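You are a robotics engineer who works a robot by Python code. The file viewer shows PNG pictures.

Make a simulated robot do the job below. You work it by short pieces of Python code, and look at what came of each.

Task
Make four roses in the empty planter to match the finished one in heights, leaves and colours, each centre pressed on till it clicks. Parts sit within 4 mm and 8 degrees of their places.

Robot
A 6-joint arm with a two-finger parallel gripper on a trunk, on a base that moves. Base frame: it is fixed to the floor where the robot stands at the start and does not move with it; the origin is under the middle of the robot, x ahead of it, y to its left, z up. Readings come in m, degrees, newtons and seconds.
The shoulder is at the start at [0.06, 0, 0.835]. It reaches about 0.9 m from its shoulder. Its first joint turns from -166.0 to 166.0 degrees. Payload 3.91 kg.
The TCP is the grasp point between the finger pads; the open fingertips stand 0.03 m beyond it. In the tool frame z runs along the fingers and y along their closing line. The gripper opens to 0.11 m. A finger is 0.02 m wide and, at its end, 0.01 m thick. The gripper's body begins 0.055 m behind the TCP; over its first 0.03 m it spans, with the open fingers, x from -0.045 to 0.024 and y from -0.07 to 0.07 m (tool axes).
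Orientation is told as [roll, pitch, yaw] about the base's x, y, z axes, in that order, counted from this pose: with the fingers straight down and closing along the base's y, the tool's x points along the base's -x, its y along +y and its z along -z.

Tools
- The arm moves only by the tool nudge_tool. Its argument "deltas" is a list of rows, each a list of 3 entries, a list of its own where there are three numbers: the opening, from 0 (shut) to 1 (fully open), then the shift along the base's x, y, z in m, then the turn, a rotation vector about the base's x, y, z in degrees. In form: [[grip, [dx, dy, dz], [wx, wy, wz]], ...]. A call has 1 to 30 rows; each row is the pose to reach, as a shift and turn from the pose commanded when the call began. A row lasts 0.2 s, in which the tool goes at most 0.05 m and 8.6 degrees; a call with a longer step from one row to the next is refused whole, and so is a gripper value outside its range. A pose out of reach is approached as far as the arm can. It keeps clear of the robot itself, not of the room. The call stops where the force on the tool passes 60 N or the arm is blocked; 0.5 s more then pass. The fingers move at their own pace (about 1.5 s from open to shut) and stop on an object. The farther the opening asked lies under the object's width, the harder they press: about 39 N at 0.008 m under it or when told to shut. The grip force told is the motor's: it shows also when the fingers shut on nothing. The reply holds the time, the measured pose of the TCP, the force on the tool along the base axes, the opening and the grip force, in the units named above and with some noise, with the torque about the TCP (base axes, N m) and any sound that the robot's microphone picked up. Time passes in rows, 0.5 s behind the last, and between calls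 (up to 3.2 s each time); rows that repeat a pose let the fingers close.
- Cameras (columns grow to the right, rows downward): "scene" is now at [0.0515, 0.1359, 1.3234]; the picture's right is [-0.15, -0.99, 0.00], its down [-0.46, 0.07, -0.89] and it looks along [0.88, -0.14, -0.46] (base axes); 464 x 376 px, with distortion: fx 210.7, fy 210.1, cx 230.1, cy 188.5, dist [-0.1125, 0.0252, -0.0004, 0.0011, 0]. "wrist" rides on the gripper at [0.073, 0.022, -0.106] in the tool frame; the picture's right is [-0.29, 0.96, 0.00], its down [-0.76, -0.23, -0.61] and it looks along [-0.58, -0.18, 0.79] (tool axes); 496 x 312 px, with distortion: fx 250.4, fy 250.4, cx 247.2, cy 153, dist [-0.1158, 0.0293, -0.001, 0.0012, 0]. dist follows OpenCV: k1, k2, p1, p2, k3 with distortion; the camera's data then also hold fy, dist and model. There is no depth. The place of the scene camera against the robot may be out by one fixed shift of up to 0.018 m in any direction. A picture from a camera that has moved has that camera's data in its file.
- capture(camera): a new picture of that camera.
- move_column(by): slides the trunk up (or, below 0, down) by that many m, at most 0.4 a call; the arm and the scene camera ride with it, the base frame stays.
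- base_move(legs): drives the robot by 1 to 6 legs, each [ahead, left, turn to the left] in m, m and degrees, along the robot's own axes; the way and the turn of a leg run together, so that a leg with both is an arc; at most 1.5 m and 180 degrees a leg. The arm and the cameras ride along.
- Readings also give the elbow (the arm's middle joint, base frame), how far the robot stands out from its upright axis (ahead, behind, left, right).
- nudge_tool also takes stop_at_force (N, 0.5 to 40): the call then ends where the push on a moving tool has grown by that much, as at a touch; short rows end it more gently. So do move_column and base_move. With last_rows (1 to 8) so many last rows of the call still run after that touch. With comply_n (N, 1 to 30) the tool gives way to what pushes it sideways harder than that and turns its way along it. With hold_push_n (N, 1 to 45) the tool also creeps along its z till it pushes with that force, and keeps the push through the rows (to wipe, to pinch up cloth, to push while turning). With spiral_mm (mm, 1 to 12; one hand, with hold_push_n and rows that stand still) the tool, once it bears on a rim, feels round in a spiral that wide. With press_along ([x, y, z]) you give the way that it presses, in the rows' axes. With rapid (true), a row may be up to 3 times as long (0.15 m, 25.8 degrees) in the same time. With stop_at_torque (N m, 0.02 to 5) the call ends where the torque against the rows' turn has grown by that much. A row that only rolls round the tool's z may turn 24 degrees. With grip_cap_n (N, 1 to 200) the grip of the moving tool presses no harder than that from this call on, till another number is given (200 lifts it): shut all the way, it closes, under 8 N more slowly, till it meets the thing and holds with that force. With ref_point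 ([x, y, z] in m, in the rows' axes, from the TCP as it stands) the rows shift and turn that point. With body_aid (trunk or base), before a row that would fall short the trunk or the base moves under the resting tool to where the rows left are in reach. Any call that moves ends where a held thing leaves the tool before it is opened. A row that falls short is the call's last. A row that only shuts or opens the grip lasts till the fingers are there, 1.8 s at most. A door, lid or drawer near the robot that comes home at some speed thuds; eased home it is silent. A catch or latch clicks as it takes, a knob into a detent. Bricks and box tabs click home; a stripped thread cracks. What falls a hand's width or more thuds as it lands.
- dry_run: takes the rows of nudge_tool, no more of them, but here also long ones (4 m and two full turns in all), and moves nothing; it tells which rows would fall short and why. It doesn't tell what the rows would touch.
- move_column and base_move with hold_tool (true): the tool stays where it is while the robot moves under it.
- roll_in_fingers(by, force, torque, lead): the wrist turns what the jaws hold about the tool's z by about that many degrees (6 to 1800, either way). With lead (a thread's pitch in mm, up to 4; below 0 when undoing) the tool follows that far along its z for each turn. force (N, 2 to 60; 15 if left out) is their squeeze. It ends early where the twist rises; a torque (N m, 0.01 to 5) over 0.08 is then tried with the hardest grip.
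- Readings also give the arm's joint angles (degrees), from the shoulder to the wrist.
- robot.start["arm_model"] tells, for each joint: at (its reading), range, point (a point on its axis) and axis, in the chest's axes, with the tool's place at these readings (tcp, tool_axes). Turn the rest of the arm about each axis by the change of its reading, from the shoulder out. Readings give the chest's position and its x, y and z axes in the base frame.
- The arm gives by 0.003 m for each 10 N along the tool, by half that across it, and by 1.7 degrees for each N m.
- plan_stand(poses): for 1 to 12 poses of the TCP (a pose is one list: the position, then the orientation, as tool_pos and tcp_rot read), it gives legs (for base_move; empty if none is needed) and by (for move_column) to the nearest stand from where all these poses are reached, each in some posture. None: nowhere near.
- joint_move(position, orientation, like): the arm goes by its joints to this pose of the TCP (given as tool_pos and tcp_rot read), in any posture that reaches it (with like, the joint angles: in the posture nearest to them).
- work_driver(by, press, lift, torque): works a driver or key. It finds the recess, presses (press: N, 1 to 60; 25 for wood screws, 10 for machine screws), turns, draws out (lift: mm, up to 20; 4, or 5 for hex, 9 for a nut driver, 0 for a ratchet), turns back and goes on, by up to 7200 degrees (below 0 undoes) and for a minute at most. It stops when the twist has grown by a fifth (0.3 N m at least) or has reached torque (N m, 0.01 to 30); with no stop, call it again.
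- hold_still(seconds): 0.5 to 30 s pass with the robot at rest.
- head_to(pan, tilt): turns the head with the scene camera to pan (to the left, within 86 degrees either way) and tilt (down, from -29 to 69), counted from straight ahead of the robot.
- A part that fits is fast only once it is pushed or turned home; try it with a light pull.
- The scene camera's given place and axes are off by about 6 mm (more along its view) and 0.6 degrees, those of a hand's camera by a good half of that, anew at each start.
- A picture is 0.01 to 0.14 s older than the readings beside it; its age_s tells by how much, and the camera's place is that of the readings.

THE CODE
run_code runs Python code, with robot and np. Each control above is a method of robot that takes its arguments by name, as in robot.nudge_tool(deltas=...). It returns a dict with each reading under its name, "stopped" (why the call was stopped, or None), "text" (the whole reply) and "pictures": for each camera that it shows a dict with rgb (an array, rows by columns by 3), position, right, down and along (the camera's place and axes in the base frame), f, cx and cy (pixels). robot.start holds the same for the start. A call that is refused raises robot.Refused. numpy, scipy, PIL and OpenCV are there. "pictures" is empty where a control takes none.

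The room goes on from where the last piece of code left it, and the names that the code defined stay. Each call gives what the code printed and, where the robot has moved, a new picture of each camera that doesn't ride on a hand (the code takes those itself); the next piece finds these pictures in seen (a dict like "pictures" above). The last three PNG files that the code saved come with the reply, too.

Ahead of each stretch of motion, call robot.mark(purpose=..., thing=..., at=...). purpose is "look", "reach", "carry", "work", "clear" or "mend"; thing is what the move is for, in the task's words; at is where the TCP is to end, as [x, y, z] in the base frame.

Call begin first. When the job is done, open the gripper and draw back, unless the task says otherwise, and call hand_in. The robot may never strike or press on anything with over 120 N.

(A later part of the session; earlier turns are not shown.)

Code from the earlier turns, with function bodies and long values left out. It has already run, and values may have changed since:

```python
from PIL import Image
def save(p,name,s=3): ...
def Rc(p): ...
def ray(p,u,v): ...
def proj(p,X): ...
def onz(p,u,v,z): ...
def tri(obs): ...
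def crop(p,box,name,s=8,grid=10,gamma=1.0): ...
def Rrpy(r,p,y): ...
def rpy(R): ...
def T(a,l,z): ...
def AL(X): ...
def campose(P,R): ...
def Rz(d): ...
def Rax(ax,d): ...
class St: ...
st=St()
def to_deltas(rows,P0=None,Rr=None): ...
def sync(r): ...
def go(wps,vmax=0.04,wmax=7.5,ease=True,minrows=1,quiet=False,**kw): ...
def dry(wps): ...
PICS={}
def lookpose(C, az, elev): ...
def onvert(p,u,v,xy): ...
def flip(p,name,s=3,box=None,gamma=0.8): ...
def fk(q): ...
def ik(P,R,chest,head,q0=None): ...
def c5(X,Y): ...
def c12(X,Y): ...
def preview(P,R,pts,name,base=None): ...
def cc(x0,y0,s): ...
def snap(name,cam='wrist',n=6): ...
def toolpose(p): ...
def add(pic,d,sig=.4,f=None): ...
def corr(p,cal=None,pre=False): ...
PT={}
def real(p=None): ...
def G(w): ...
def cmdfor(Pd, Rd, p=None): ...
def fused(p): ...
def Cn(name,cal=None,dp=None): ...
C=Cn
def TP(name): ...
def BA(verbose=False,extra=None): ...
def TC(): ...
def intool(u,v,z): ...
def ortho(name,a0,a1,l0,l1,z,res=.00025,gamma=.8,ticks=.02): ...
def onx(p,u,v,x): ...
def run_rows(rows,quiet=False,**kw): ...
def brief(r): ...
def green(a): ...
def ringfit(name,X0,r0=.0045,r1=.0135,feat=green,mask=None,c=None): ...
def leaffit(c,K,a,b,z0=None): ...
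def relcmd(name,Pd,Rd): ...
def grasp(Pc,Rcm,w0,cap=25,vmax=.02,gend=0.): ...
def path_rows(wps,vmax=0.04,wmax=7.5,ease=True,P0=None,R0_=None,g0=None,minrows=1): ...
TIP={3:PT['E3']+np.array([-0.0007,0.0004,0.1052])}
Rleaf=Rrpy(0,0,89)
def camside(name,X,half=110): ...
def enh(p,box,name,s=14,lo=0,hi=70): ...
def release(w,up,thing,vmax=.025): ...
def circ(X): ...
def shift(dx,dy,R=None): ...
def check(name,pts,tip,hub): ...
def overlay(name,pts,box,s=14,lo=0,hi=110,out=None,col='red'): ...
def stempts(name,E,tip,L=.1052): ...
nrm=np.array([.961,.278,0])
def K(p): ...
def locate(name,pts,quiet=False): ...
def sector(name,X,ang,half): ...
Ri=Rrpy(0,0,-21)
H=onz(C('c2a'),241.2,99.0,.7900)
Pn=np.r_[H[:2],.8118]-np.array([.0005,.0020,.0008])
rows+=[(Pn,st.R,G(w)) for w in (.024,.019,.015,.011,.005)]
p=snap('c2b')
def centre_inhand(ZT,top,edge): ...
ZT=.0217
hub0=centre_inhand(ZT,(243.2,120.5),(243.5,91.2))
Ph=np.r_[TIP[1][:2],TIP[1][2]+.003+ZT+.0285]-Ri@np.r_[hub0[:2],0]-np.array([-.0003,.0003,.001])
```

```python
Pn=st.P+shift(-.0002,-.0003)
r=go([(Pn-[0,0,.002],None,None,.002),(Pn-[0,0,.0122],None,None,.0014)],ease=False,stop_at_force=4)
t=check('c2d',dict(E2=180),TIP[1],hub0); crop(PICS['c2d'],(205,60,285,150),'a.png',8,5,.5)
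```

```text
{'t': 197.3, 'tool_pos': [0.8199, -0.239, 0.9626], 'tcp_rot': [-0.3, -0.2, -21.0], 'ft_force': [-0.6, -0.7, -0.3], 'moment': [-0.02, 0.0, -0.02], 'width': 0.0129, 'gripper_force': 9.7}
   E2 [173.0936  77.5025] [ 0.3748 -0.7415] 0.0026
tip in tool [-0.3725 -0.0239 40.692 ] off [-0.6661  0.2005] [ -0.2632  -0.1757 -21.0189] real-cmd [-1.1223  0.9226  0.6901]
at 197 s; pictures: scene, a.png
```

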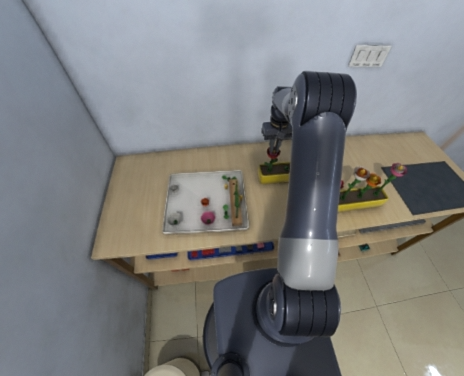

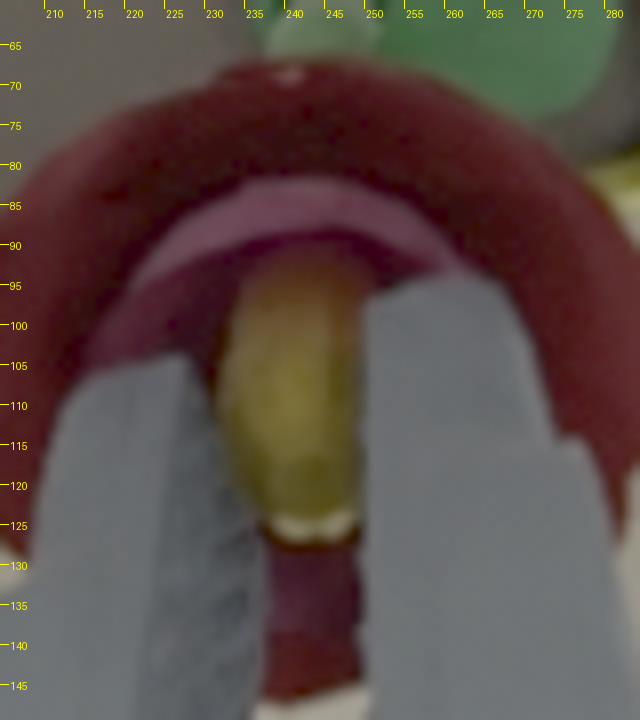

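```python
def press_centre():
    P0=st.P.copy()
    robot.mark(purpose='work',thing='press the centre till it clicks',at=list(P0+[0,0,.009]))
    rows=[(P0+[0,0,.001],st.R,G(.019)),(P0+[0,0,.002],st.R,G(.019)),(P0+[0,0,.009],st.R,G(.019)),(P0+[0,0,.016],st.R,G(.019)),(P0+[0,0,.016],st.R,G(.019)),(P0+[0,0,.016],st.R,0.)]
    r=run_rows(rows,grip_cap_n=20)
    if r['width']>.003 or r['stopped']: print('fingers not shut'); return r
    return go([(P0+[0,0,.011],None,None,.003),(P0-[0,0,.001],None,None,.0015)],ease=False,stop_at_force=20)
r=press_centre()
```

```text
{'t': 199.5, 'tool_pos': [0.8211, -0.2365, 0.9794], 'tcp_rot': [-0.4, -0.4, -21.0], 'ft_force': [-0.3, -0.3, -0.2], 'moment': [0.03, 0.0, -0.04], 'width': 0.0, 'gripper_force': 30.3}
   ['mean force: [-0.33, -0.05, 0.31]']
{'t': 201.7, 'tool_pos': [0.8214, -0.2378, 0.9732], 'tcp_rot': [-0.6, -0.9, -21.1], 'ft_force': [0.6, -0.2, 20.2], 'moment': [-0.01, 0.03, 0.0], 'width': 0.0, 'gripper_force': 30.0}
   ['heard: snap']
at 202 s; pictures: scene
```

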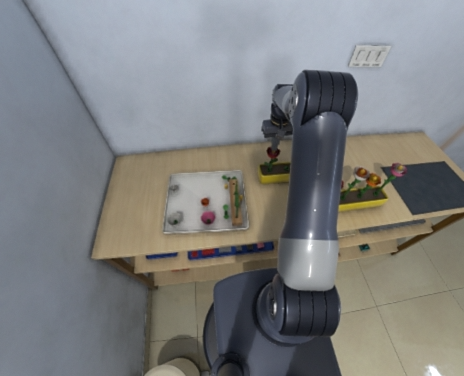

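```python
robot.mark(purpose='clear',thing='first rose',at=list(st.P+[0,0,.045]))
r=go([(st.P+[0,0,.018],None,0.),(st.P+[0,0,.045],None,G(.028))],vmax=.02,quiet=True)
p=snap('c2e'); crop(p,(195,25,295,125),'b.png',7,5,.5)
S=(onz(C('g2a'),176.3,56.5,.9533)+PT['b1']*0+np.r_[PT['b1'][:2],.9533])/2; print(AL(S))
Rg=Rrpy(0,0,-35)
robot.mark(purpose='reach',thing='tall stem',at=list(np.r_[S[:2],.938]))
r=go([(np.r_[S[:2],1.015]+T(.012,-.02,0),Rrpy(0,0,-34),None,.035),(np.r_[S[:2],.985]-[0,.001,0],Rg,None,.015)])
p=snap('g1a'); crop(p,(150,0,340,150),'a.png',7,10,.7); print(proj(C('g1a'),[S,PT['b1'],PT['b2']]),TP('g1a')[0]-st.P)
```

```text
[0.696  0.289  0.9533]
{'t': 206.2, 'tool_pos': [0.7537, -0.019, 0.987], 'tcp_rot': [-0.5, -0.4, -34.9], 'ft_force': [0.2, 0.4, -0.4], 'moment': [-0.01, 0.0, 0.01], 'width': 0.0275, 'gripper_force': 0.0}
[[243.6401 110.9534]
 [246.186   44.8026]
 [264.5436  84.9422]] [0.0005 0.0007 0.0013]
at 206 s; pictures: scene, b.png, a.png
```

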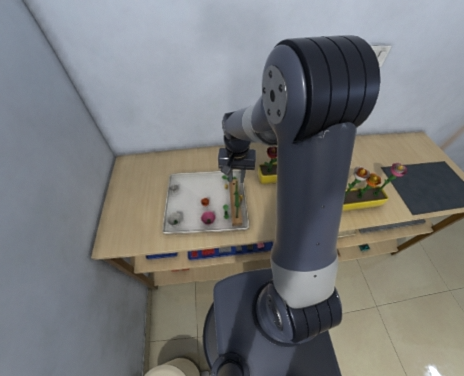

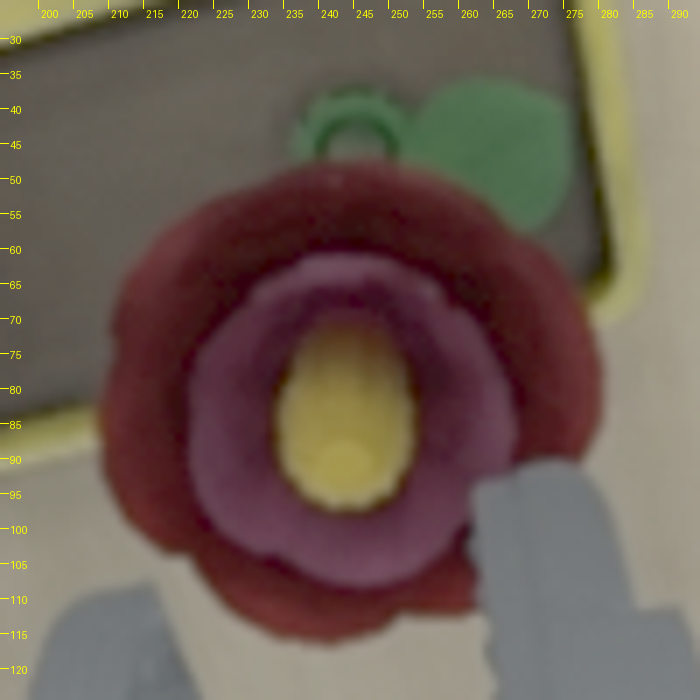

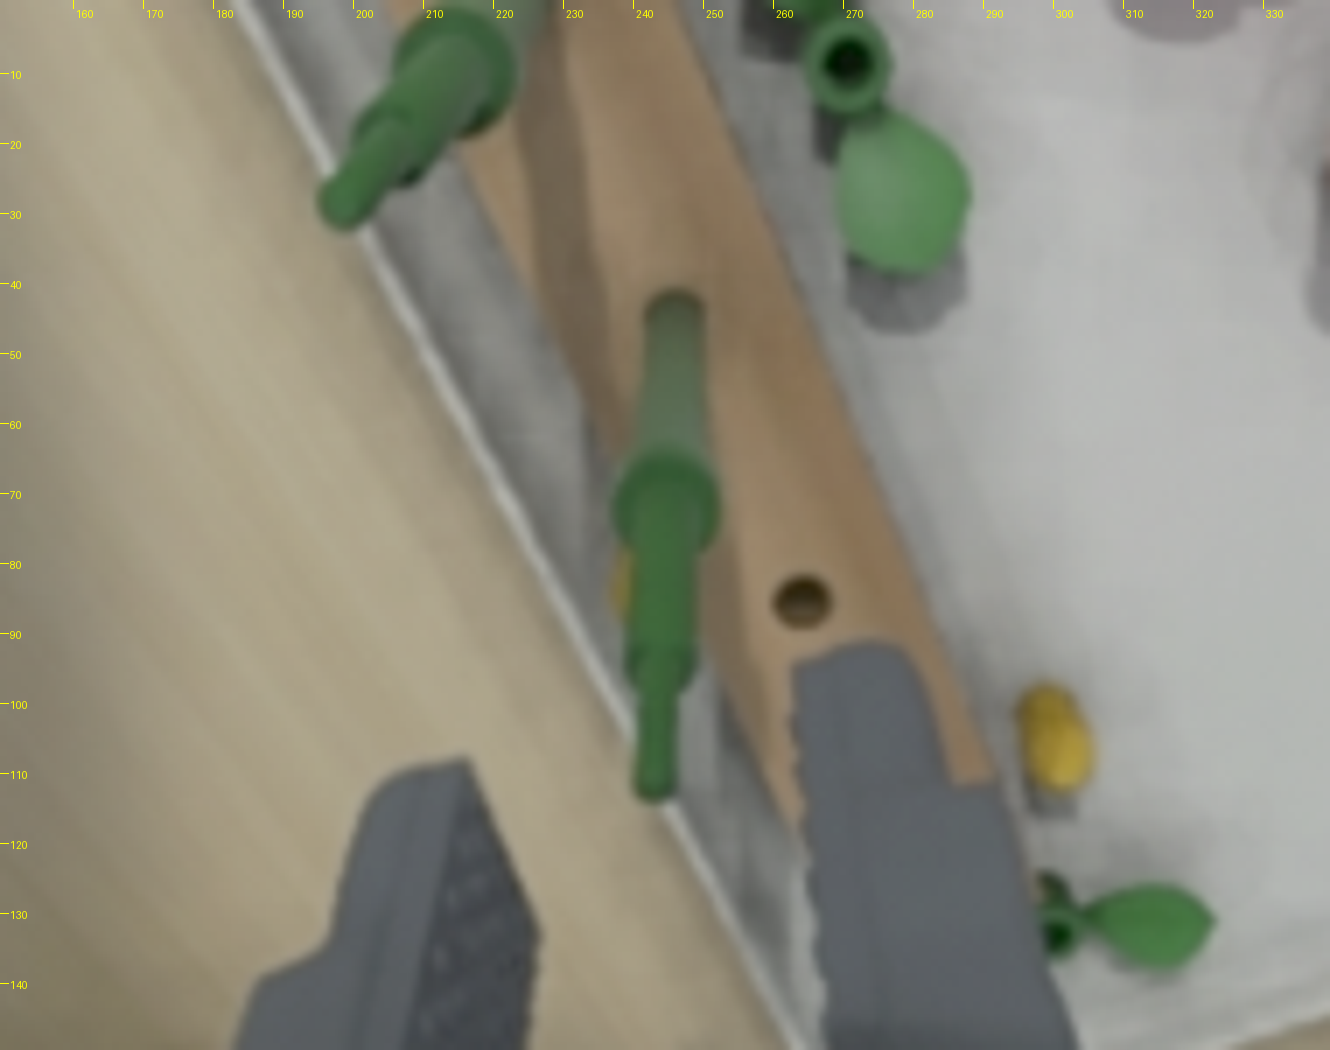

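```python
add('g1a',dict(t1=(243.0,111.8),b1=(246,45),b2=(264.2,85.4),k_lf3=(271,8.3),t0=(198.8,28.6)),.35); add('g2a',dict(t1=(176.3,56.5)),.5)
BA()
P,R=TP('g1a'); a=intool(243.0,111.8,P[2]-.9535); b=R.T@(PT['b1']-P); print(a,b,AL(PT['t1']),AL(PT['b1']),AL(PT['k_lf3']),AL(onz(C('g1a'),198.8,28.6,.9535)))
S=.8*onz(C('g1a'),243.0,111.8,.9535)+.2*PT['b1']
Pn=st.P+np.r_[(S-P)[:2],0]; Pn[2]=.9372
st.R=Rrpy(-.2,-.2,-35)
rows=path_rows([(Pn,Rg,None)],vmax=.016)
rows+=[(Pn,Rg,G(w)) for w in (.02,.013,.006,0)]
r=run_rows(rows,grip_cap_n=20)
p=snap('g1b'); crop(p,(205,40,285,170),'a.png',7,5,.6); print(TP('g1b')[0])
```

```text
rms 0.486 w [ 0.1491 -0.3709 -0.0432] [ 4.3128  2.1543 -2.0459] sd [0.0935 0.0696 0.0685] [0.2517 0.4326 0.628 ] fing [-0.2123  0.7737 -0.0912]
[ 0.0006 -0.0004  0.0326] [0.0019 0.     0.1964] [0.6963 0.2888 0.9527] [0.6957 0.2887 0.7897] [0.6751 0.3315 0.7779] [0.6414 0.2919 0.9535]
{'t': 210.2, 'tool_pos': [0.7534, -0.0201, 0.9406], 'tcp_rot': [-0.1, 0.1, -35.1], 'ft_force': [-0.4, -0.7, 2.7], 'moment': [0.0, 0.03, 0.02], 'width': 0.0064, 'gripper_force': 30.5}
   ['mean force: [-0.18, -0.01, 0.46]']
[ 0.7531 -0.0198  0.9398]
at 210 s; pictures: scene, a.png
```

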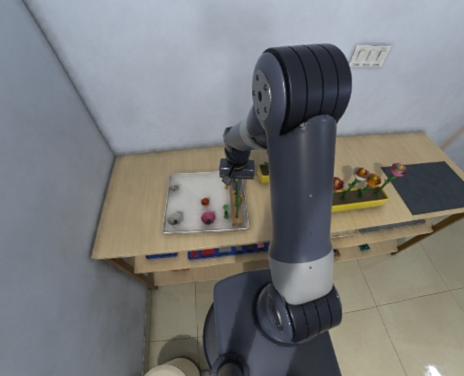

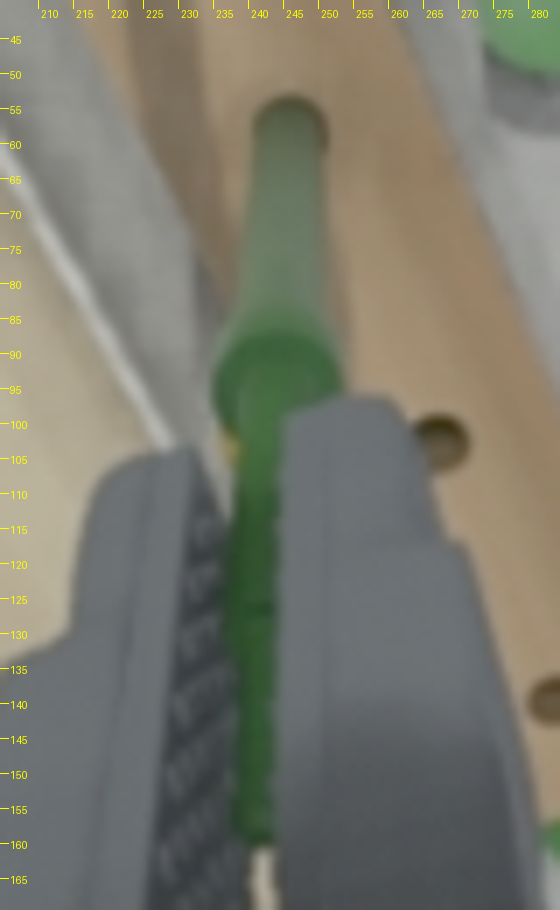

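```python
E=PT['E4']; Rw=Rrpy(0,0,-12)
robot.mark(purpose='carry',thing='tall stem to fourth socket',at=list(np.r_[E[:2],.958]))
Ph=np.r_[E[:2],1.003]-[0,.0008,0]
wps=[(st.P+[0,0,.045],None,None,.013),(st.P+T(.03,-.04,.088),Rrpy(0,0,-32),None,.03),(T(.757,.14,1.025),Rrpy(0,0,-25),None),(T(.760,-.085,1.025),Rrpy(0,0,-14),None),(T(.785,-.122,1.025),Rw,None,.03),(Ph+T(-.008,0,.018),Rw,None,.03),(Ph,Rw,None,.012)]
print(dry(wps))
r=go(wps)
p=snap('p4a'); crop(p,(225,25,265,75),'b.png',16,5,.6); crop(p,(0,0,496,312),'a.png',3,20,.7)
locate('p4a',dict(E4=110)); P,R=TP('p4a'); print('socket in tool',R.T@(E-P),rpy(R),P-st.P)
```

```text
every row is in reach
{'t': 215.5, 'tool_pos': [0.723, -0.4587, 1.0032], 'tcp_rot': [-0.3, 0.0, -12.3], 'ft_force': [0.7, -0.6, 0.4], 'moment': [0.01, 0.02, 0.02], 'width': 0.0064, 'gripper_force': 30.0}
   E4 [246.6637  47.0509] [ 0.4398 -0.7211] 0.0007
socket in tool [0.0015 0.0008 0.1878] [ -0.0282  -0.0272 -12.3113] [ 0.0012 -0.0002  0.0003]
at 215 s; pictures: scene, b.png, a.png
```

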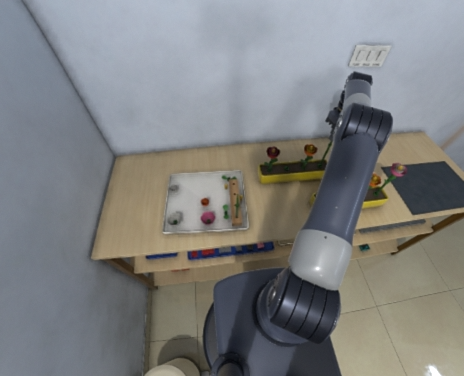

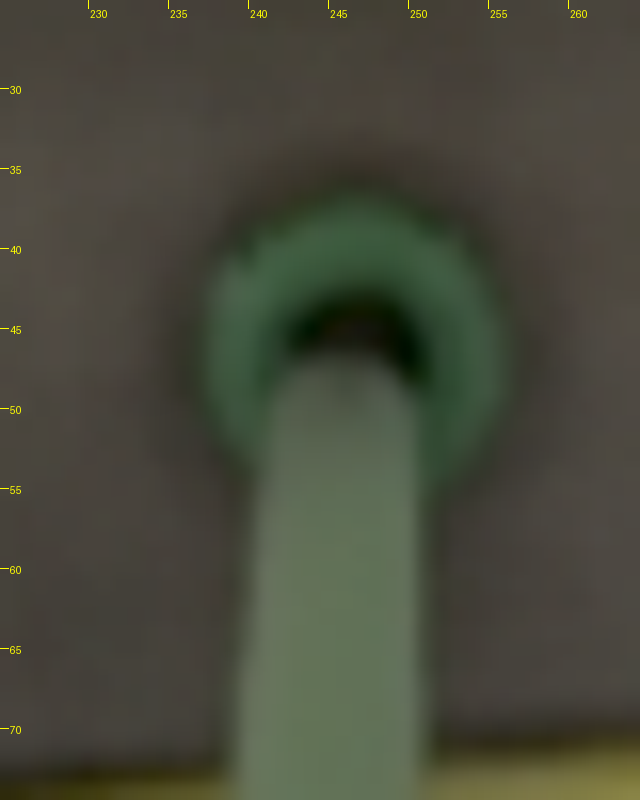

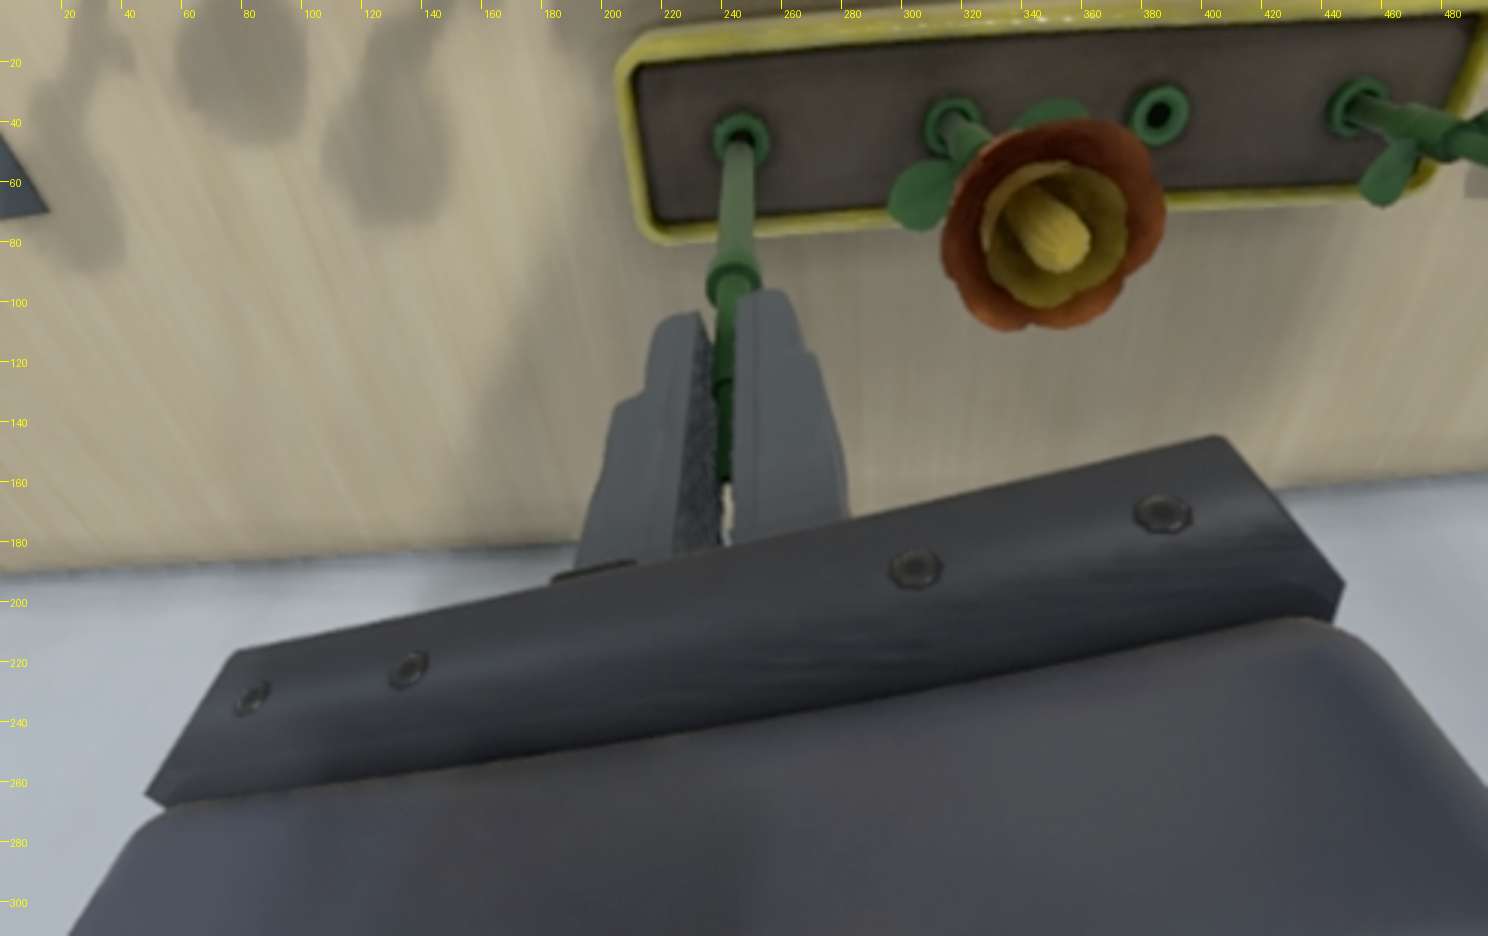

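```python
b=intool(246.0,50.5,.1775); s_=R.T@(E-P); print(b,(s_-b)*1000)
Pn=st.P+shift(*((s_-b)[:2]*.6))
r=go([(Pn-[0,0,.004],None,None),(np.r_[Pn[:2],.953],None,None)],vmax=.005,ease=False,stop_at_force=6)
```

```text
[ 0.0005 -0.0002  0.1775] [ 0.9824  0.9771 10.254 ]
{'t': 217.9, 'tool_pos': [0.7205, -0.4561, 0.9555], 'tcp_rot': [-0.3, -0.1, -12.3], 'ft_force': [0.3, -0.1, 4.0], 'moment': [0.03, -0.02, -0.01], 'width': 0.0064, 'gripper_force': 30.4}
at 218 s; pictures: scene
```

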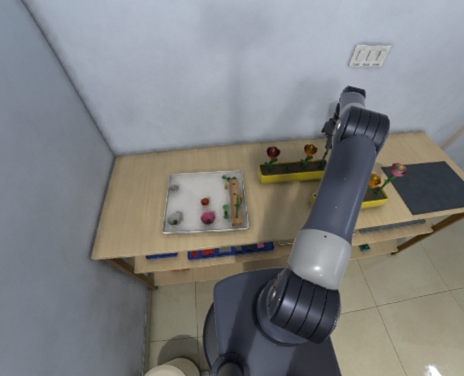

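```python
r=release(.028,.06,'tall stem')
p=snap('r4a'); locate('r4a',dict(E4=115,E2=180))
TIP[4]=PT['E4']+np.array([0,0,.1556])
overlay('r4a',stempts('r4a',PT['E4'],TIP[4],.1556),(228,30,262,120),11,out='b.png')
print(AL(PT['hc']),AL(PT['k_lfFR']))
H=PT['k_lfFR']; Rl=Rrpy(0,0,46.5)
robot.mark(purpose='reach',thing='leaf pair by the holder',at=list(np.r_[H[:2],.809]))
r=go([(T(.845,.10,1.015),Rrpy(0,0,18),0.),(T(.848,.24,.975),Rrpy(0,0,38),None),(np.r_[H[:2],.89],Rl,None),(np.r_[H[:2],.84]-[0,.001,.001],Rl,None,.02)])
p=snap('l3a'); crop(p,(180,30,310,150),'a.png',8,5,.7); print(TP('l3a')[0]-st.P,proj(C('l3a'),[H,PT['hc']]))
```

```text
{'t': 220.1, 'tool_pos': [0.72, -0.456, 1.0137], 'tcp_rot': [-0.2, 0.0, -12.3], 'ft_force': [-0.2, -0.3, 0.8], 'moment': [0.02, -0.01, 0.01], 'width': 0.0284, 'gripper_force': 0.1}
   E4 [245.3875  46.8584] [-1.3751  0.2044] 0.0027
   E2 [380.0558  38.3812] [-0.8136  0.0498] 0.003
[0.832  0.3012 0.7907] [0.8486 0.2989 0.7786]
{'t': 224.6, 'tool_pos': [0.8969, -0.0729, 0.8402], 'tcp_rot': [0.0, 0.4, 46.3], 'ft_force': [-0.3, -0.6, -0.9], 'moment': [-0.02, 0.02, -0.05], 'width': 0.0002, 'gripper_force': 31.0}
[-0.0004  0.0005  0.0013] [[244.6295  94.8034]
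 [266.0686  91.0743]]
at 225 s; pictures: scene, b.png, a.png
```

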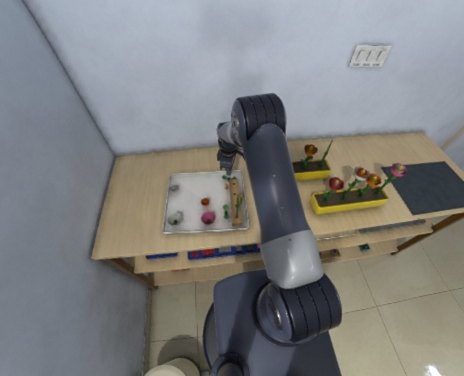

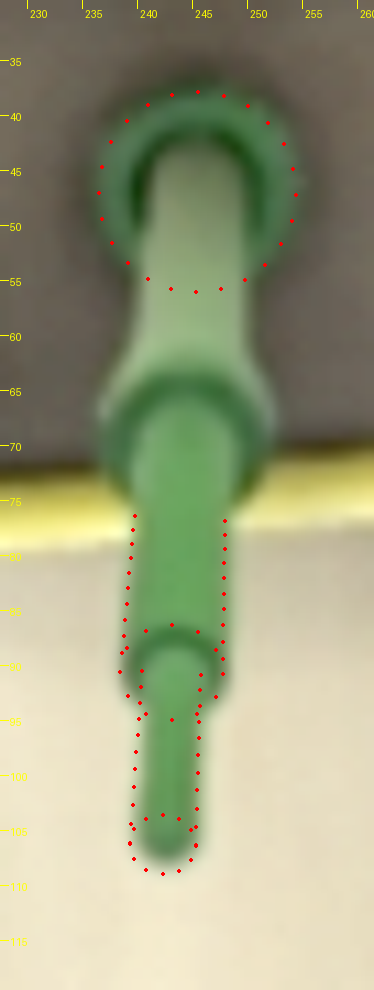

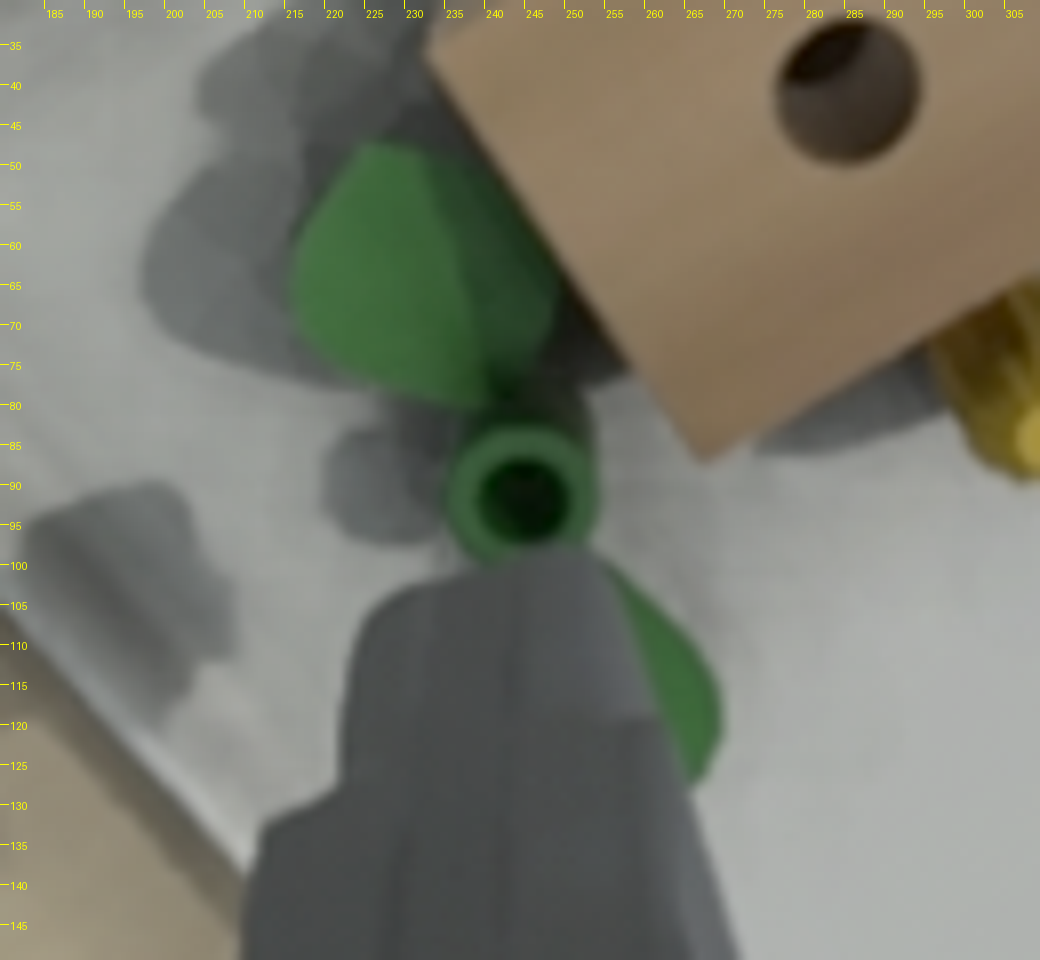

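```python
TIP[4]=onz(C('r4a'),242.6,105.5,PT['E4'][2]+.1556); print(TIP[4]-PT['E4'])
add('l3a',dict(k_lfFR=(244.8,91.9),hc=(267.5,87.5),b3=(285.3,40.8)),.35); BA()
P,R=TP('l3a'); x=R.T@(PT['k_lfFR']-P); print(x,R.T@(PT['hc']-P),intool(232.5,36.5,P[2]-.7907),P-st.P,rpy(R))
Pn=st.P+shift(x[0],x[1]-.001)
r=go([(np.r_[Pn[:2],.816],None,None)],vmax=.012,quiet=True)
r=go([(np.r_[Pn[:2],.803],None,None)],vmax=.002,ease=False,stop_at_force=2.5)
p=snap('l3b'); crop(p,(180,30,310,150),'a.png',7,5,.7)
```

```text
[-0.0004  0.0005  0.1556]
rms 0.521 w [ 0.1865 -0.3877 -0.0193] [ 4.3371  2.2945 -2.0427] sd [0.093  0.069  0.0683] [0.2502 0.4317 0.629 ] fing [-0.2189  0.7667 -0.1523]
[0.0009 0.0006 0.0622] [0.0044 0.0174 0.0501] [0.0422 0.0058 0.05  ] [0.0013 0.0011 0.0017] [ 0.2851  0.288  46.2996]
{'t': 227.7, 'tool_pos': [0.8966, -0.0742, 0.8103], 'tcp_rot': [0.0, 0.4, 46.3], 'ft_force': [-0.2, -1.1, 0.9], 'moment': [-0.01, 0.0, 0.02], 'width': 0.0002, 'gripper_force': 30.3}
   ["stopped in row 6: the force on the tool changed by as much as was asked; the commanded pose now lies on the row's line, as far along as the tool got"]
at 228 s; pictures: scene, a.png
```

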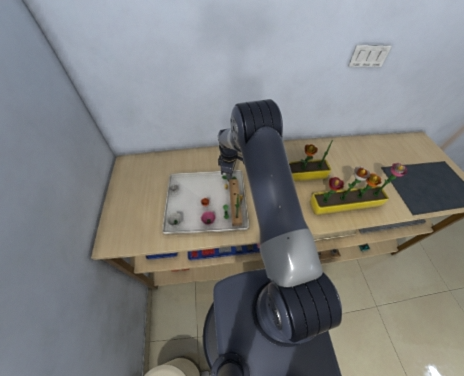

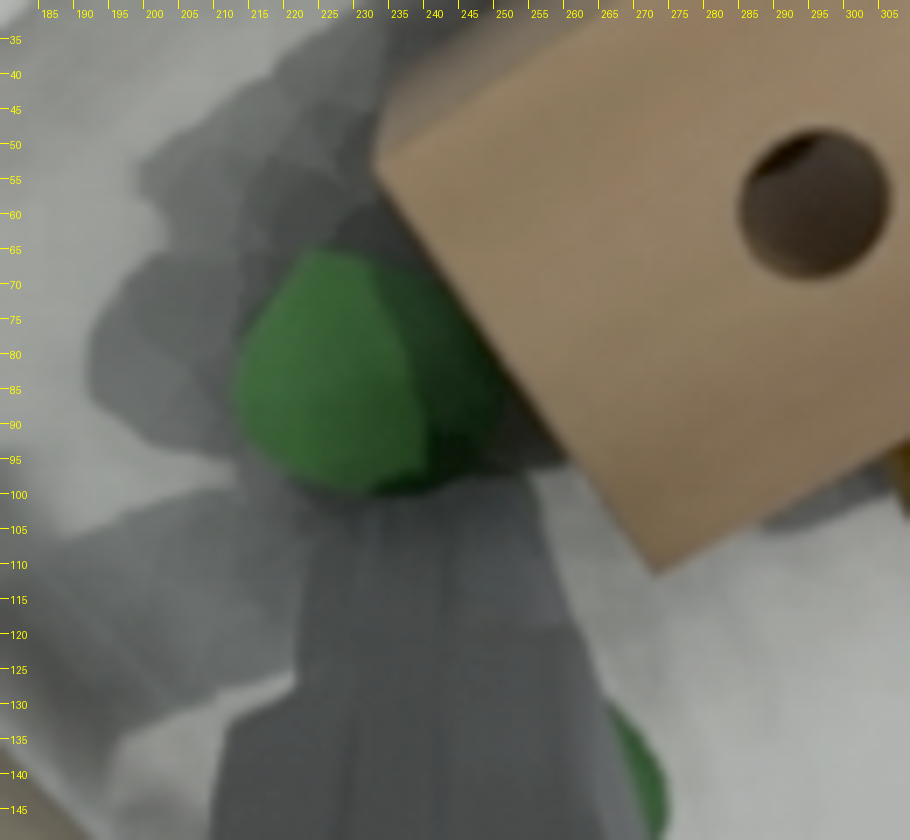

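```python
d=shift(-.013,-.004); P0=st.P.copy()
robot.mark(purpose='work',thing='slide the leaf pair clear of the holder',at=list(P0+d))
rows=[(P0,st.R,0.)]*2+[(P0+d*k/7,st.R,0.) for k in range(1,8)]
r=run_rows(rows,hold_push_n=3)
st.P[2]=r['tool_pos'][2]-.001
p=snap('l3c'); crop(p,(180,30,310,150),'a.png',7,5,.7)
```

```text
{'t': 230.0, 'tool_pos': [0.9095, -0.0681, 0.81], 'tcp_rot': [0.0, 0.4, 46.3], 'ft_force': [-0.1, -1.3, 2.9], 'moment': [-0.02, 0.01, -0.03], 'width': 0.0002, 'gripper_force': 30.4}
at 230 s; pictures: scene, a.png
```

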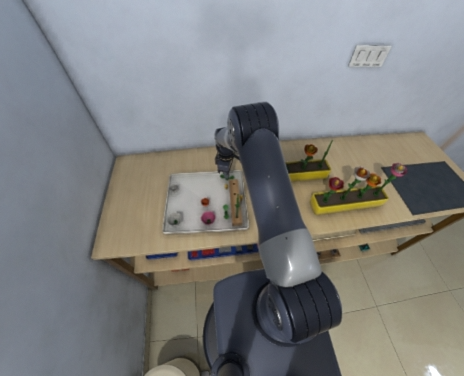

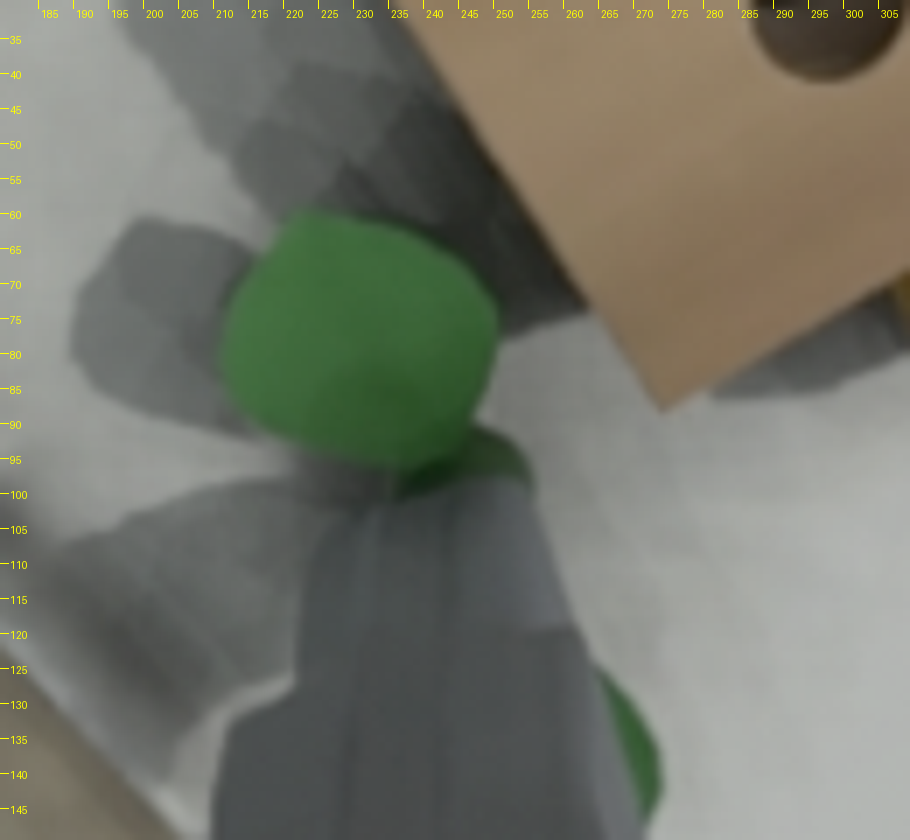

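```python
robot.mark(purpose='reach',thing='leaf pair',at=list(np.r_[st.P[:2],.797]))
P0=st.P.copy()
rows=[(P0+[0,0,.006],st.R,0.),(P0+[0,0,.012],st.R,0.),(P0+[0,0,.015],st.R,G(.014)),(P0+[0,0,.015],st.R,G(.028))]
r=run_rows(rows)
p=snap('l3d'); crop(p,(180,30,310,160),'a.png',7,5,.7); print(TP('l3d')[0]-st.P,proj(C('l3d'),[PT['hc']]))
```

```text
{'t': 231.1, 'tool_pos': [0.9098, -0.0676, 0.8234], 'tcp_rot': [0.2, 0.1, 46.4], 'ft_force': [-0.1, -0.6, -0.4], 'moment': [0.01, -0.03, -0.01], 'width': 0.0281, 'gripper_force': 0.1}
[ 0.0006 -0.0005 -0.0009] [272.6431  80.772 ]
at 231 s; pictures: scene, a.png
```

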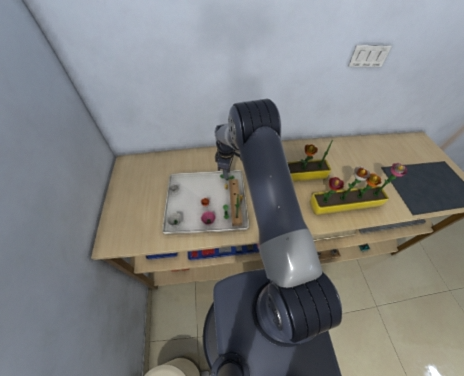

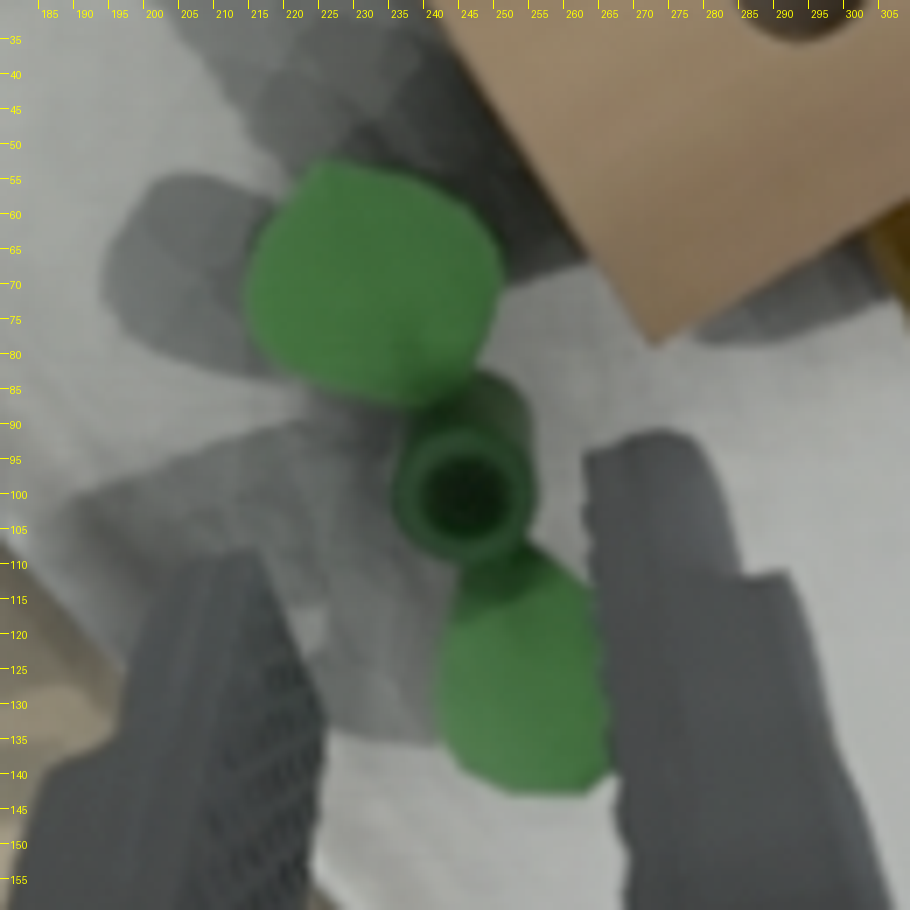

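```python
P,R=TP('l3d'); zt=P[2]-.7786
x=intool(246.0,100.4,zt); print(x,intool(273.2,79.2,P[2]-.7907)); lf=leaffit(C('l3d'),onz(C('l3d'),246,100.4,.7786),(263,143),(226.3,52)); print(lf)
Pn=st.P+shift(x[0]-.001,x[1]-.0002); Pn[2]=st.P[2]-(zt-.0188)
Rn=Rrpy(0,0,lf[0])
r=go([(Pn+[0,0,.016],Rn,None,.006),(Pn,Rn,None)],vmax=.005,ease=False,stop_at_force=4)
p=snap('l3e'); crop(p,(190,60,290,180),'a.png',7,5,.6); print(TP('l3e')[0])
```

```text
[0.0021 0.0019 0.0445] [0.0159 0.0229 0.0324]
(np.float64(49.307512620289586), np.float64(0.034529663285545846), np.float64(0.0028842186634414624), array([-0.7491, -0.0463, -0.6012,  0.0173]))
{'t': 232.7, 'tool_pos': [0.9084, -0.0664, 0.7979], 'tcp_rot': [0.0, 0.3, 49.3], 'ft_force': [-0.7, 0.4, 0.6], 'moment': [0.02, -0.01, -0.01], 'width': 0.0281, 'gripper_force': 0.0}
[ 0.9078 -0.0664  0.7979]
at 233 s; pictures: scene, a.png
```

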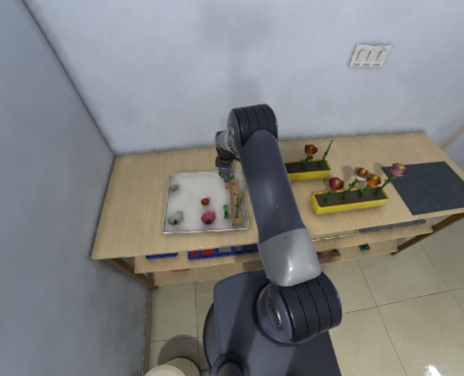

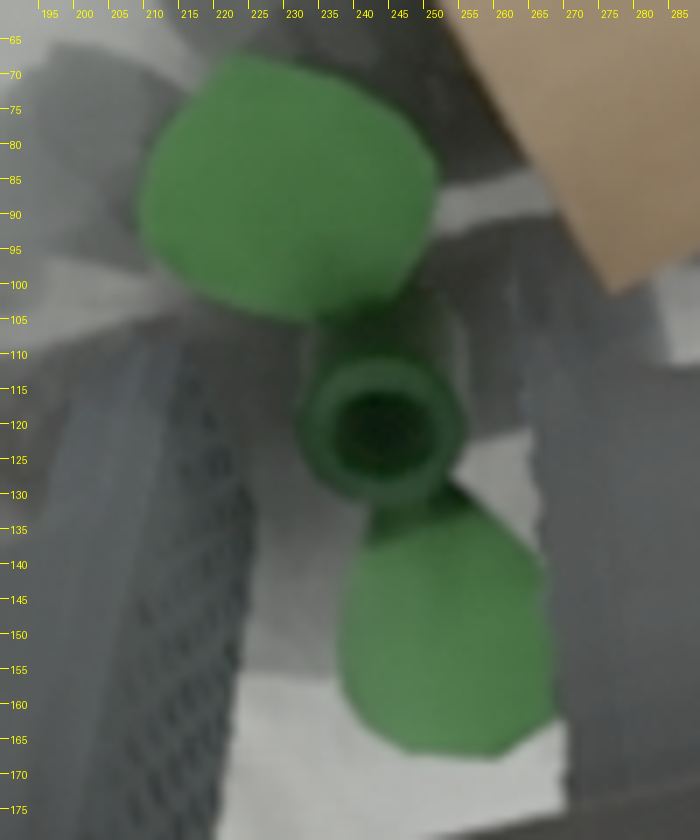

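```python
print(intool(244.2,121.3,.0193))
Pn=st.P+shift(.0003,.0004)
rows=[(Pn,st.R,G(w)) for w in (.024,.020,.0165,.013,.009)]
r=run_rows(rows,grip_cap_n=6.5)
p=snap('l3f'); crop(p,(190,60,290,180),'a.png',8,5,.5); print(TP('l3f')[0])
```

```text
[0.001  0.0008 0.0193]
{'t': 234.6, 'tool_pos': [0.9075, -0.0675, 0.7993], 'tcp_rot': [0.3, -0.1, 49.3], 'ft_force': [-0.1, 0.7, 0.4], 'moment': [-0.01, 0.0, -0.03], 'width': 0.0141, 'gripper_force': 4.0}
   ['mean force: [0.0, -0.07, -0.15]']
[ 0.9068 -0.0675  0.7986]
at 235 s; pictures: scene, a.png
```

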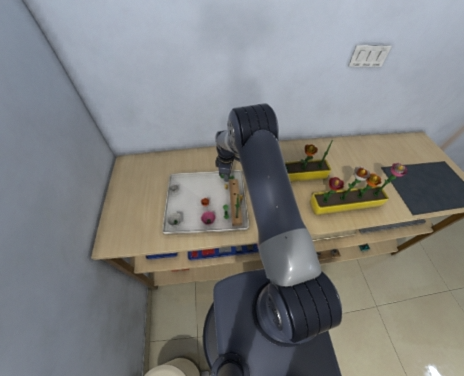

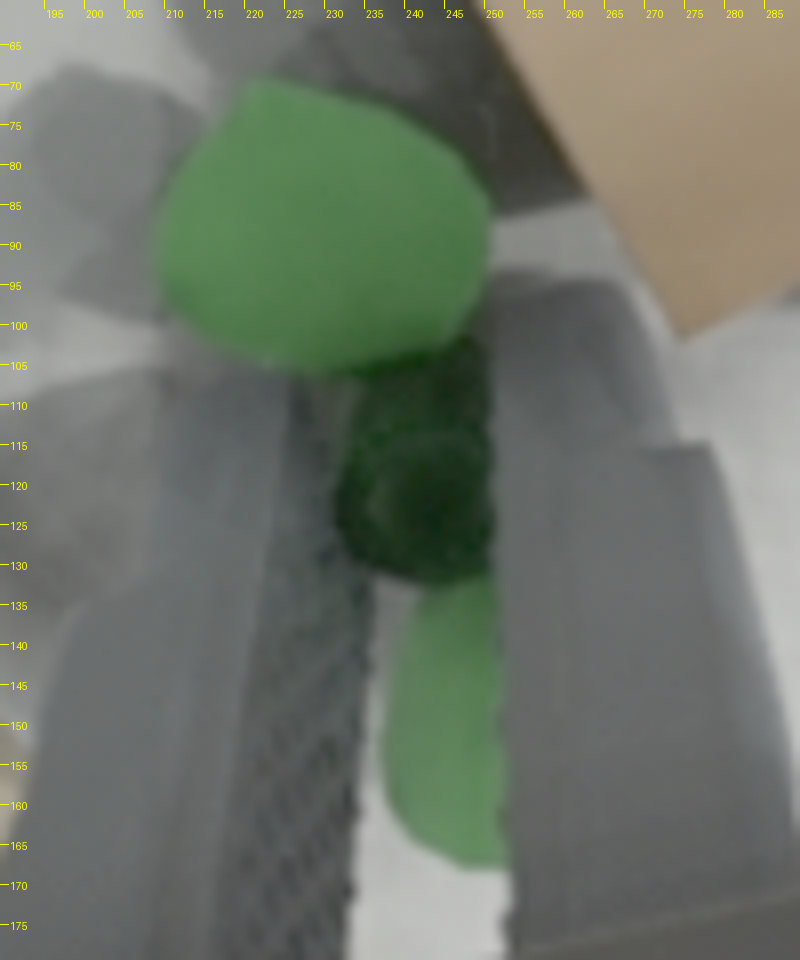

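```python
ZT=.0195; hub0=intool(243.4,122.3,ZT); print(hub0)
Ph=np.r_[TIP[4][:2],TIP[4][2]+.005+ZT+.016]-Rleaf@np.r_[hub0[:2],0]-np.array([0,.0004,0])
robot.mark(purpose='carry',thing='leaf pair onto fourth stem',at=list(np.r_[TIP[4][:2],.935]))
wps=[(st.P+[0,0,.05],None,G(.006),.022),(T(.85,.27,.95),Rrpy(0,0,56),None),(T(.845,.17,1.015),Rrpy(0,0,66),None),(Ph+T(0,.04,.014),Rrpy(0,0,88),None),(Ph+[0,0,.008],Rleaf,None,.025),(Ph,Rleaf,None,.012)]
print(dry(wps)); r=go(wps)
t=check('l3g',dict(E4=112),TIP[4],hub0)
overlay('l3g',stempts('l3g',PT['E4'],TIP[4],.1556),(205,30,275,150),8,out='a.png')
```

```text
[0.0004 0.0001 0.0195]
every row is in reach
{'t': 239.5, 'tool_pos': [0.7227, -0.4571, 1.0109], 'tcp_rot': [0.2, 0.0, 88.7], 'ft_force': [0.3, -0.4, 0.7], 'moment': [0.02, 0.03, -0.01], 'width': 0.0141, 'gripper_force': 3.9}
   E4 [245.61    46.5057] [ 0.0519 -1.4447] 0.0022
tip in tool [ 0.3998  0.8253 39.4078] off [0.0173 0.733 ] [ 0.4822  0.0422 88.672 ] real-cmd [ 1.0675  0.421  -1.1008]
at 239 s; pictures: scene, a.png
```

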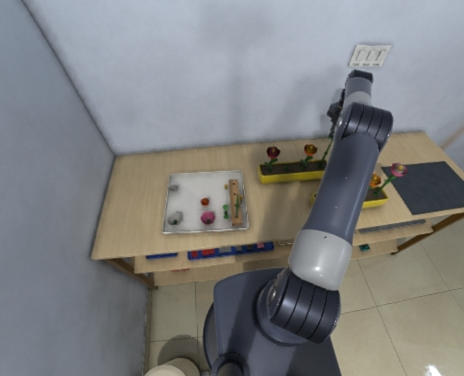

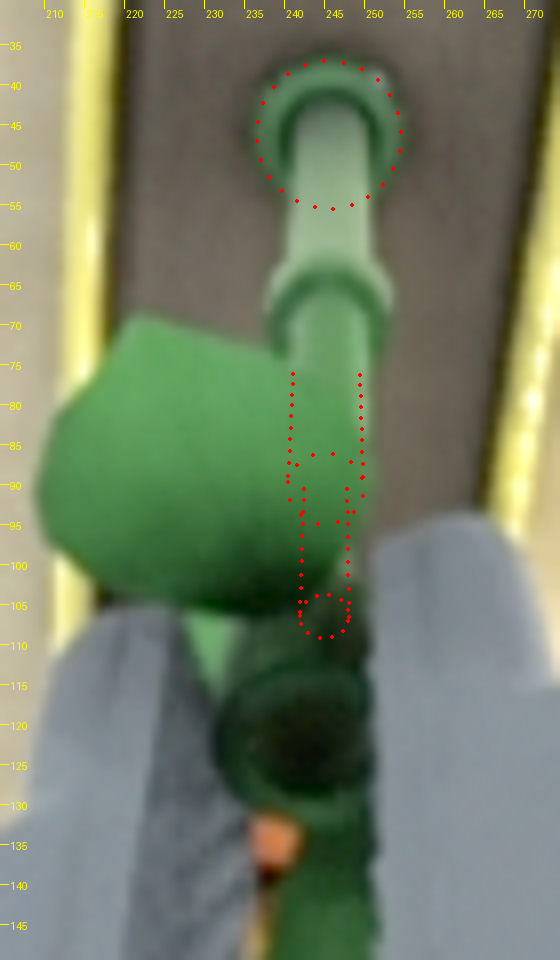

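```python
Pn=st.P+shift(0,.0005)
r=go([(Pn-[0,0,.002],None,None,.002),(Pn-[0,0,.0265],None,None,.005)],ease=False,stop_at_force=3.5)
t=check('l3h',dict(E4=110),TIP[4],hub0)
im1=overlay('l3h',stempts('l3h',PT['E4'],TIP[4],.1556),(215,40,270,150),9); im2=overlay('l3h',stempts('l3h',PT['E4'],TIP[4],.1556)[-24:-12],(225,100,260,150),20,0,50)
im=Image.new('RGB',(1210,1000)); im.paste(im1,(0,0)); im.paste(im2,(505,0)); im.save('a.png')
```

```text
{'t': 241.1, 'tool_pos': [0.7211, -0.4563, 0.9842], 'tcp_rot': [0.2, 0.0, 88.7], 'ft_force': [0.2, 0.3, -0.7], 'moment': [-0.04, 0.01, -0.01], 'width': 0.0141, 'gripper_force': 4.1}
   E4 [244.9201  52.9826] [0.2721 0.5408] 0.0018
tip in tool [-0.1735 -0.0365 13.2608] off [-0.5561 -0.1288] [ 0.3582 -0.0614 88.7188] real-cmd [ 0.4431 -0.1784 -0.7394]
at 241 s; pictures: scene, a.png
```

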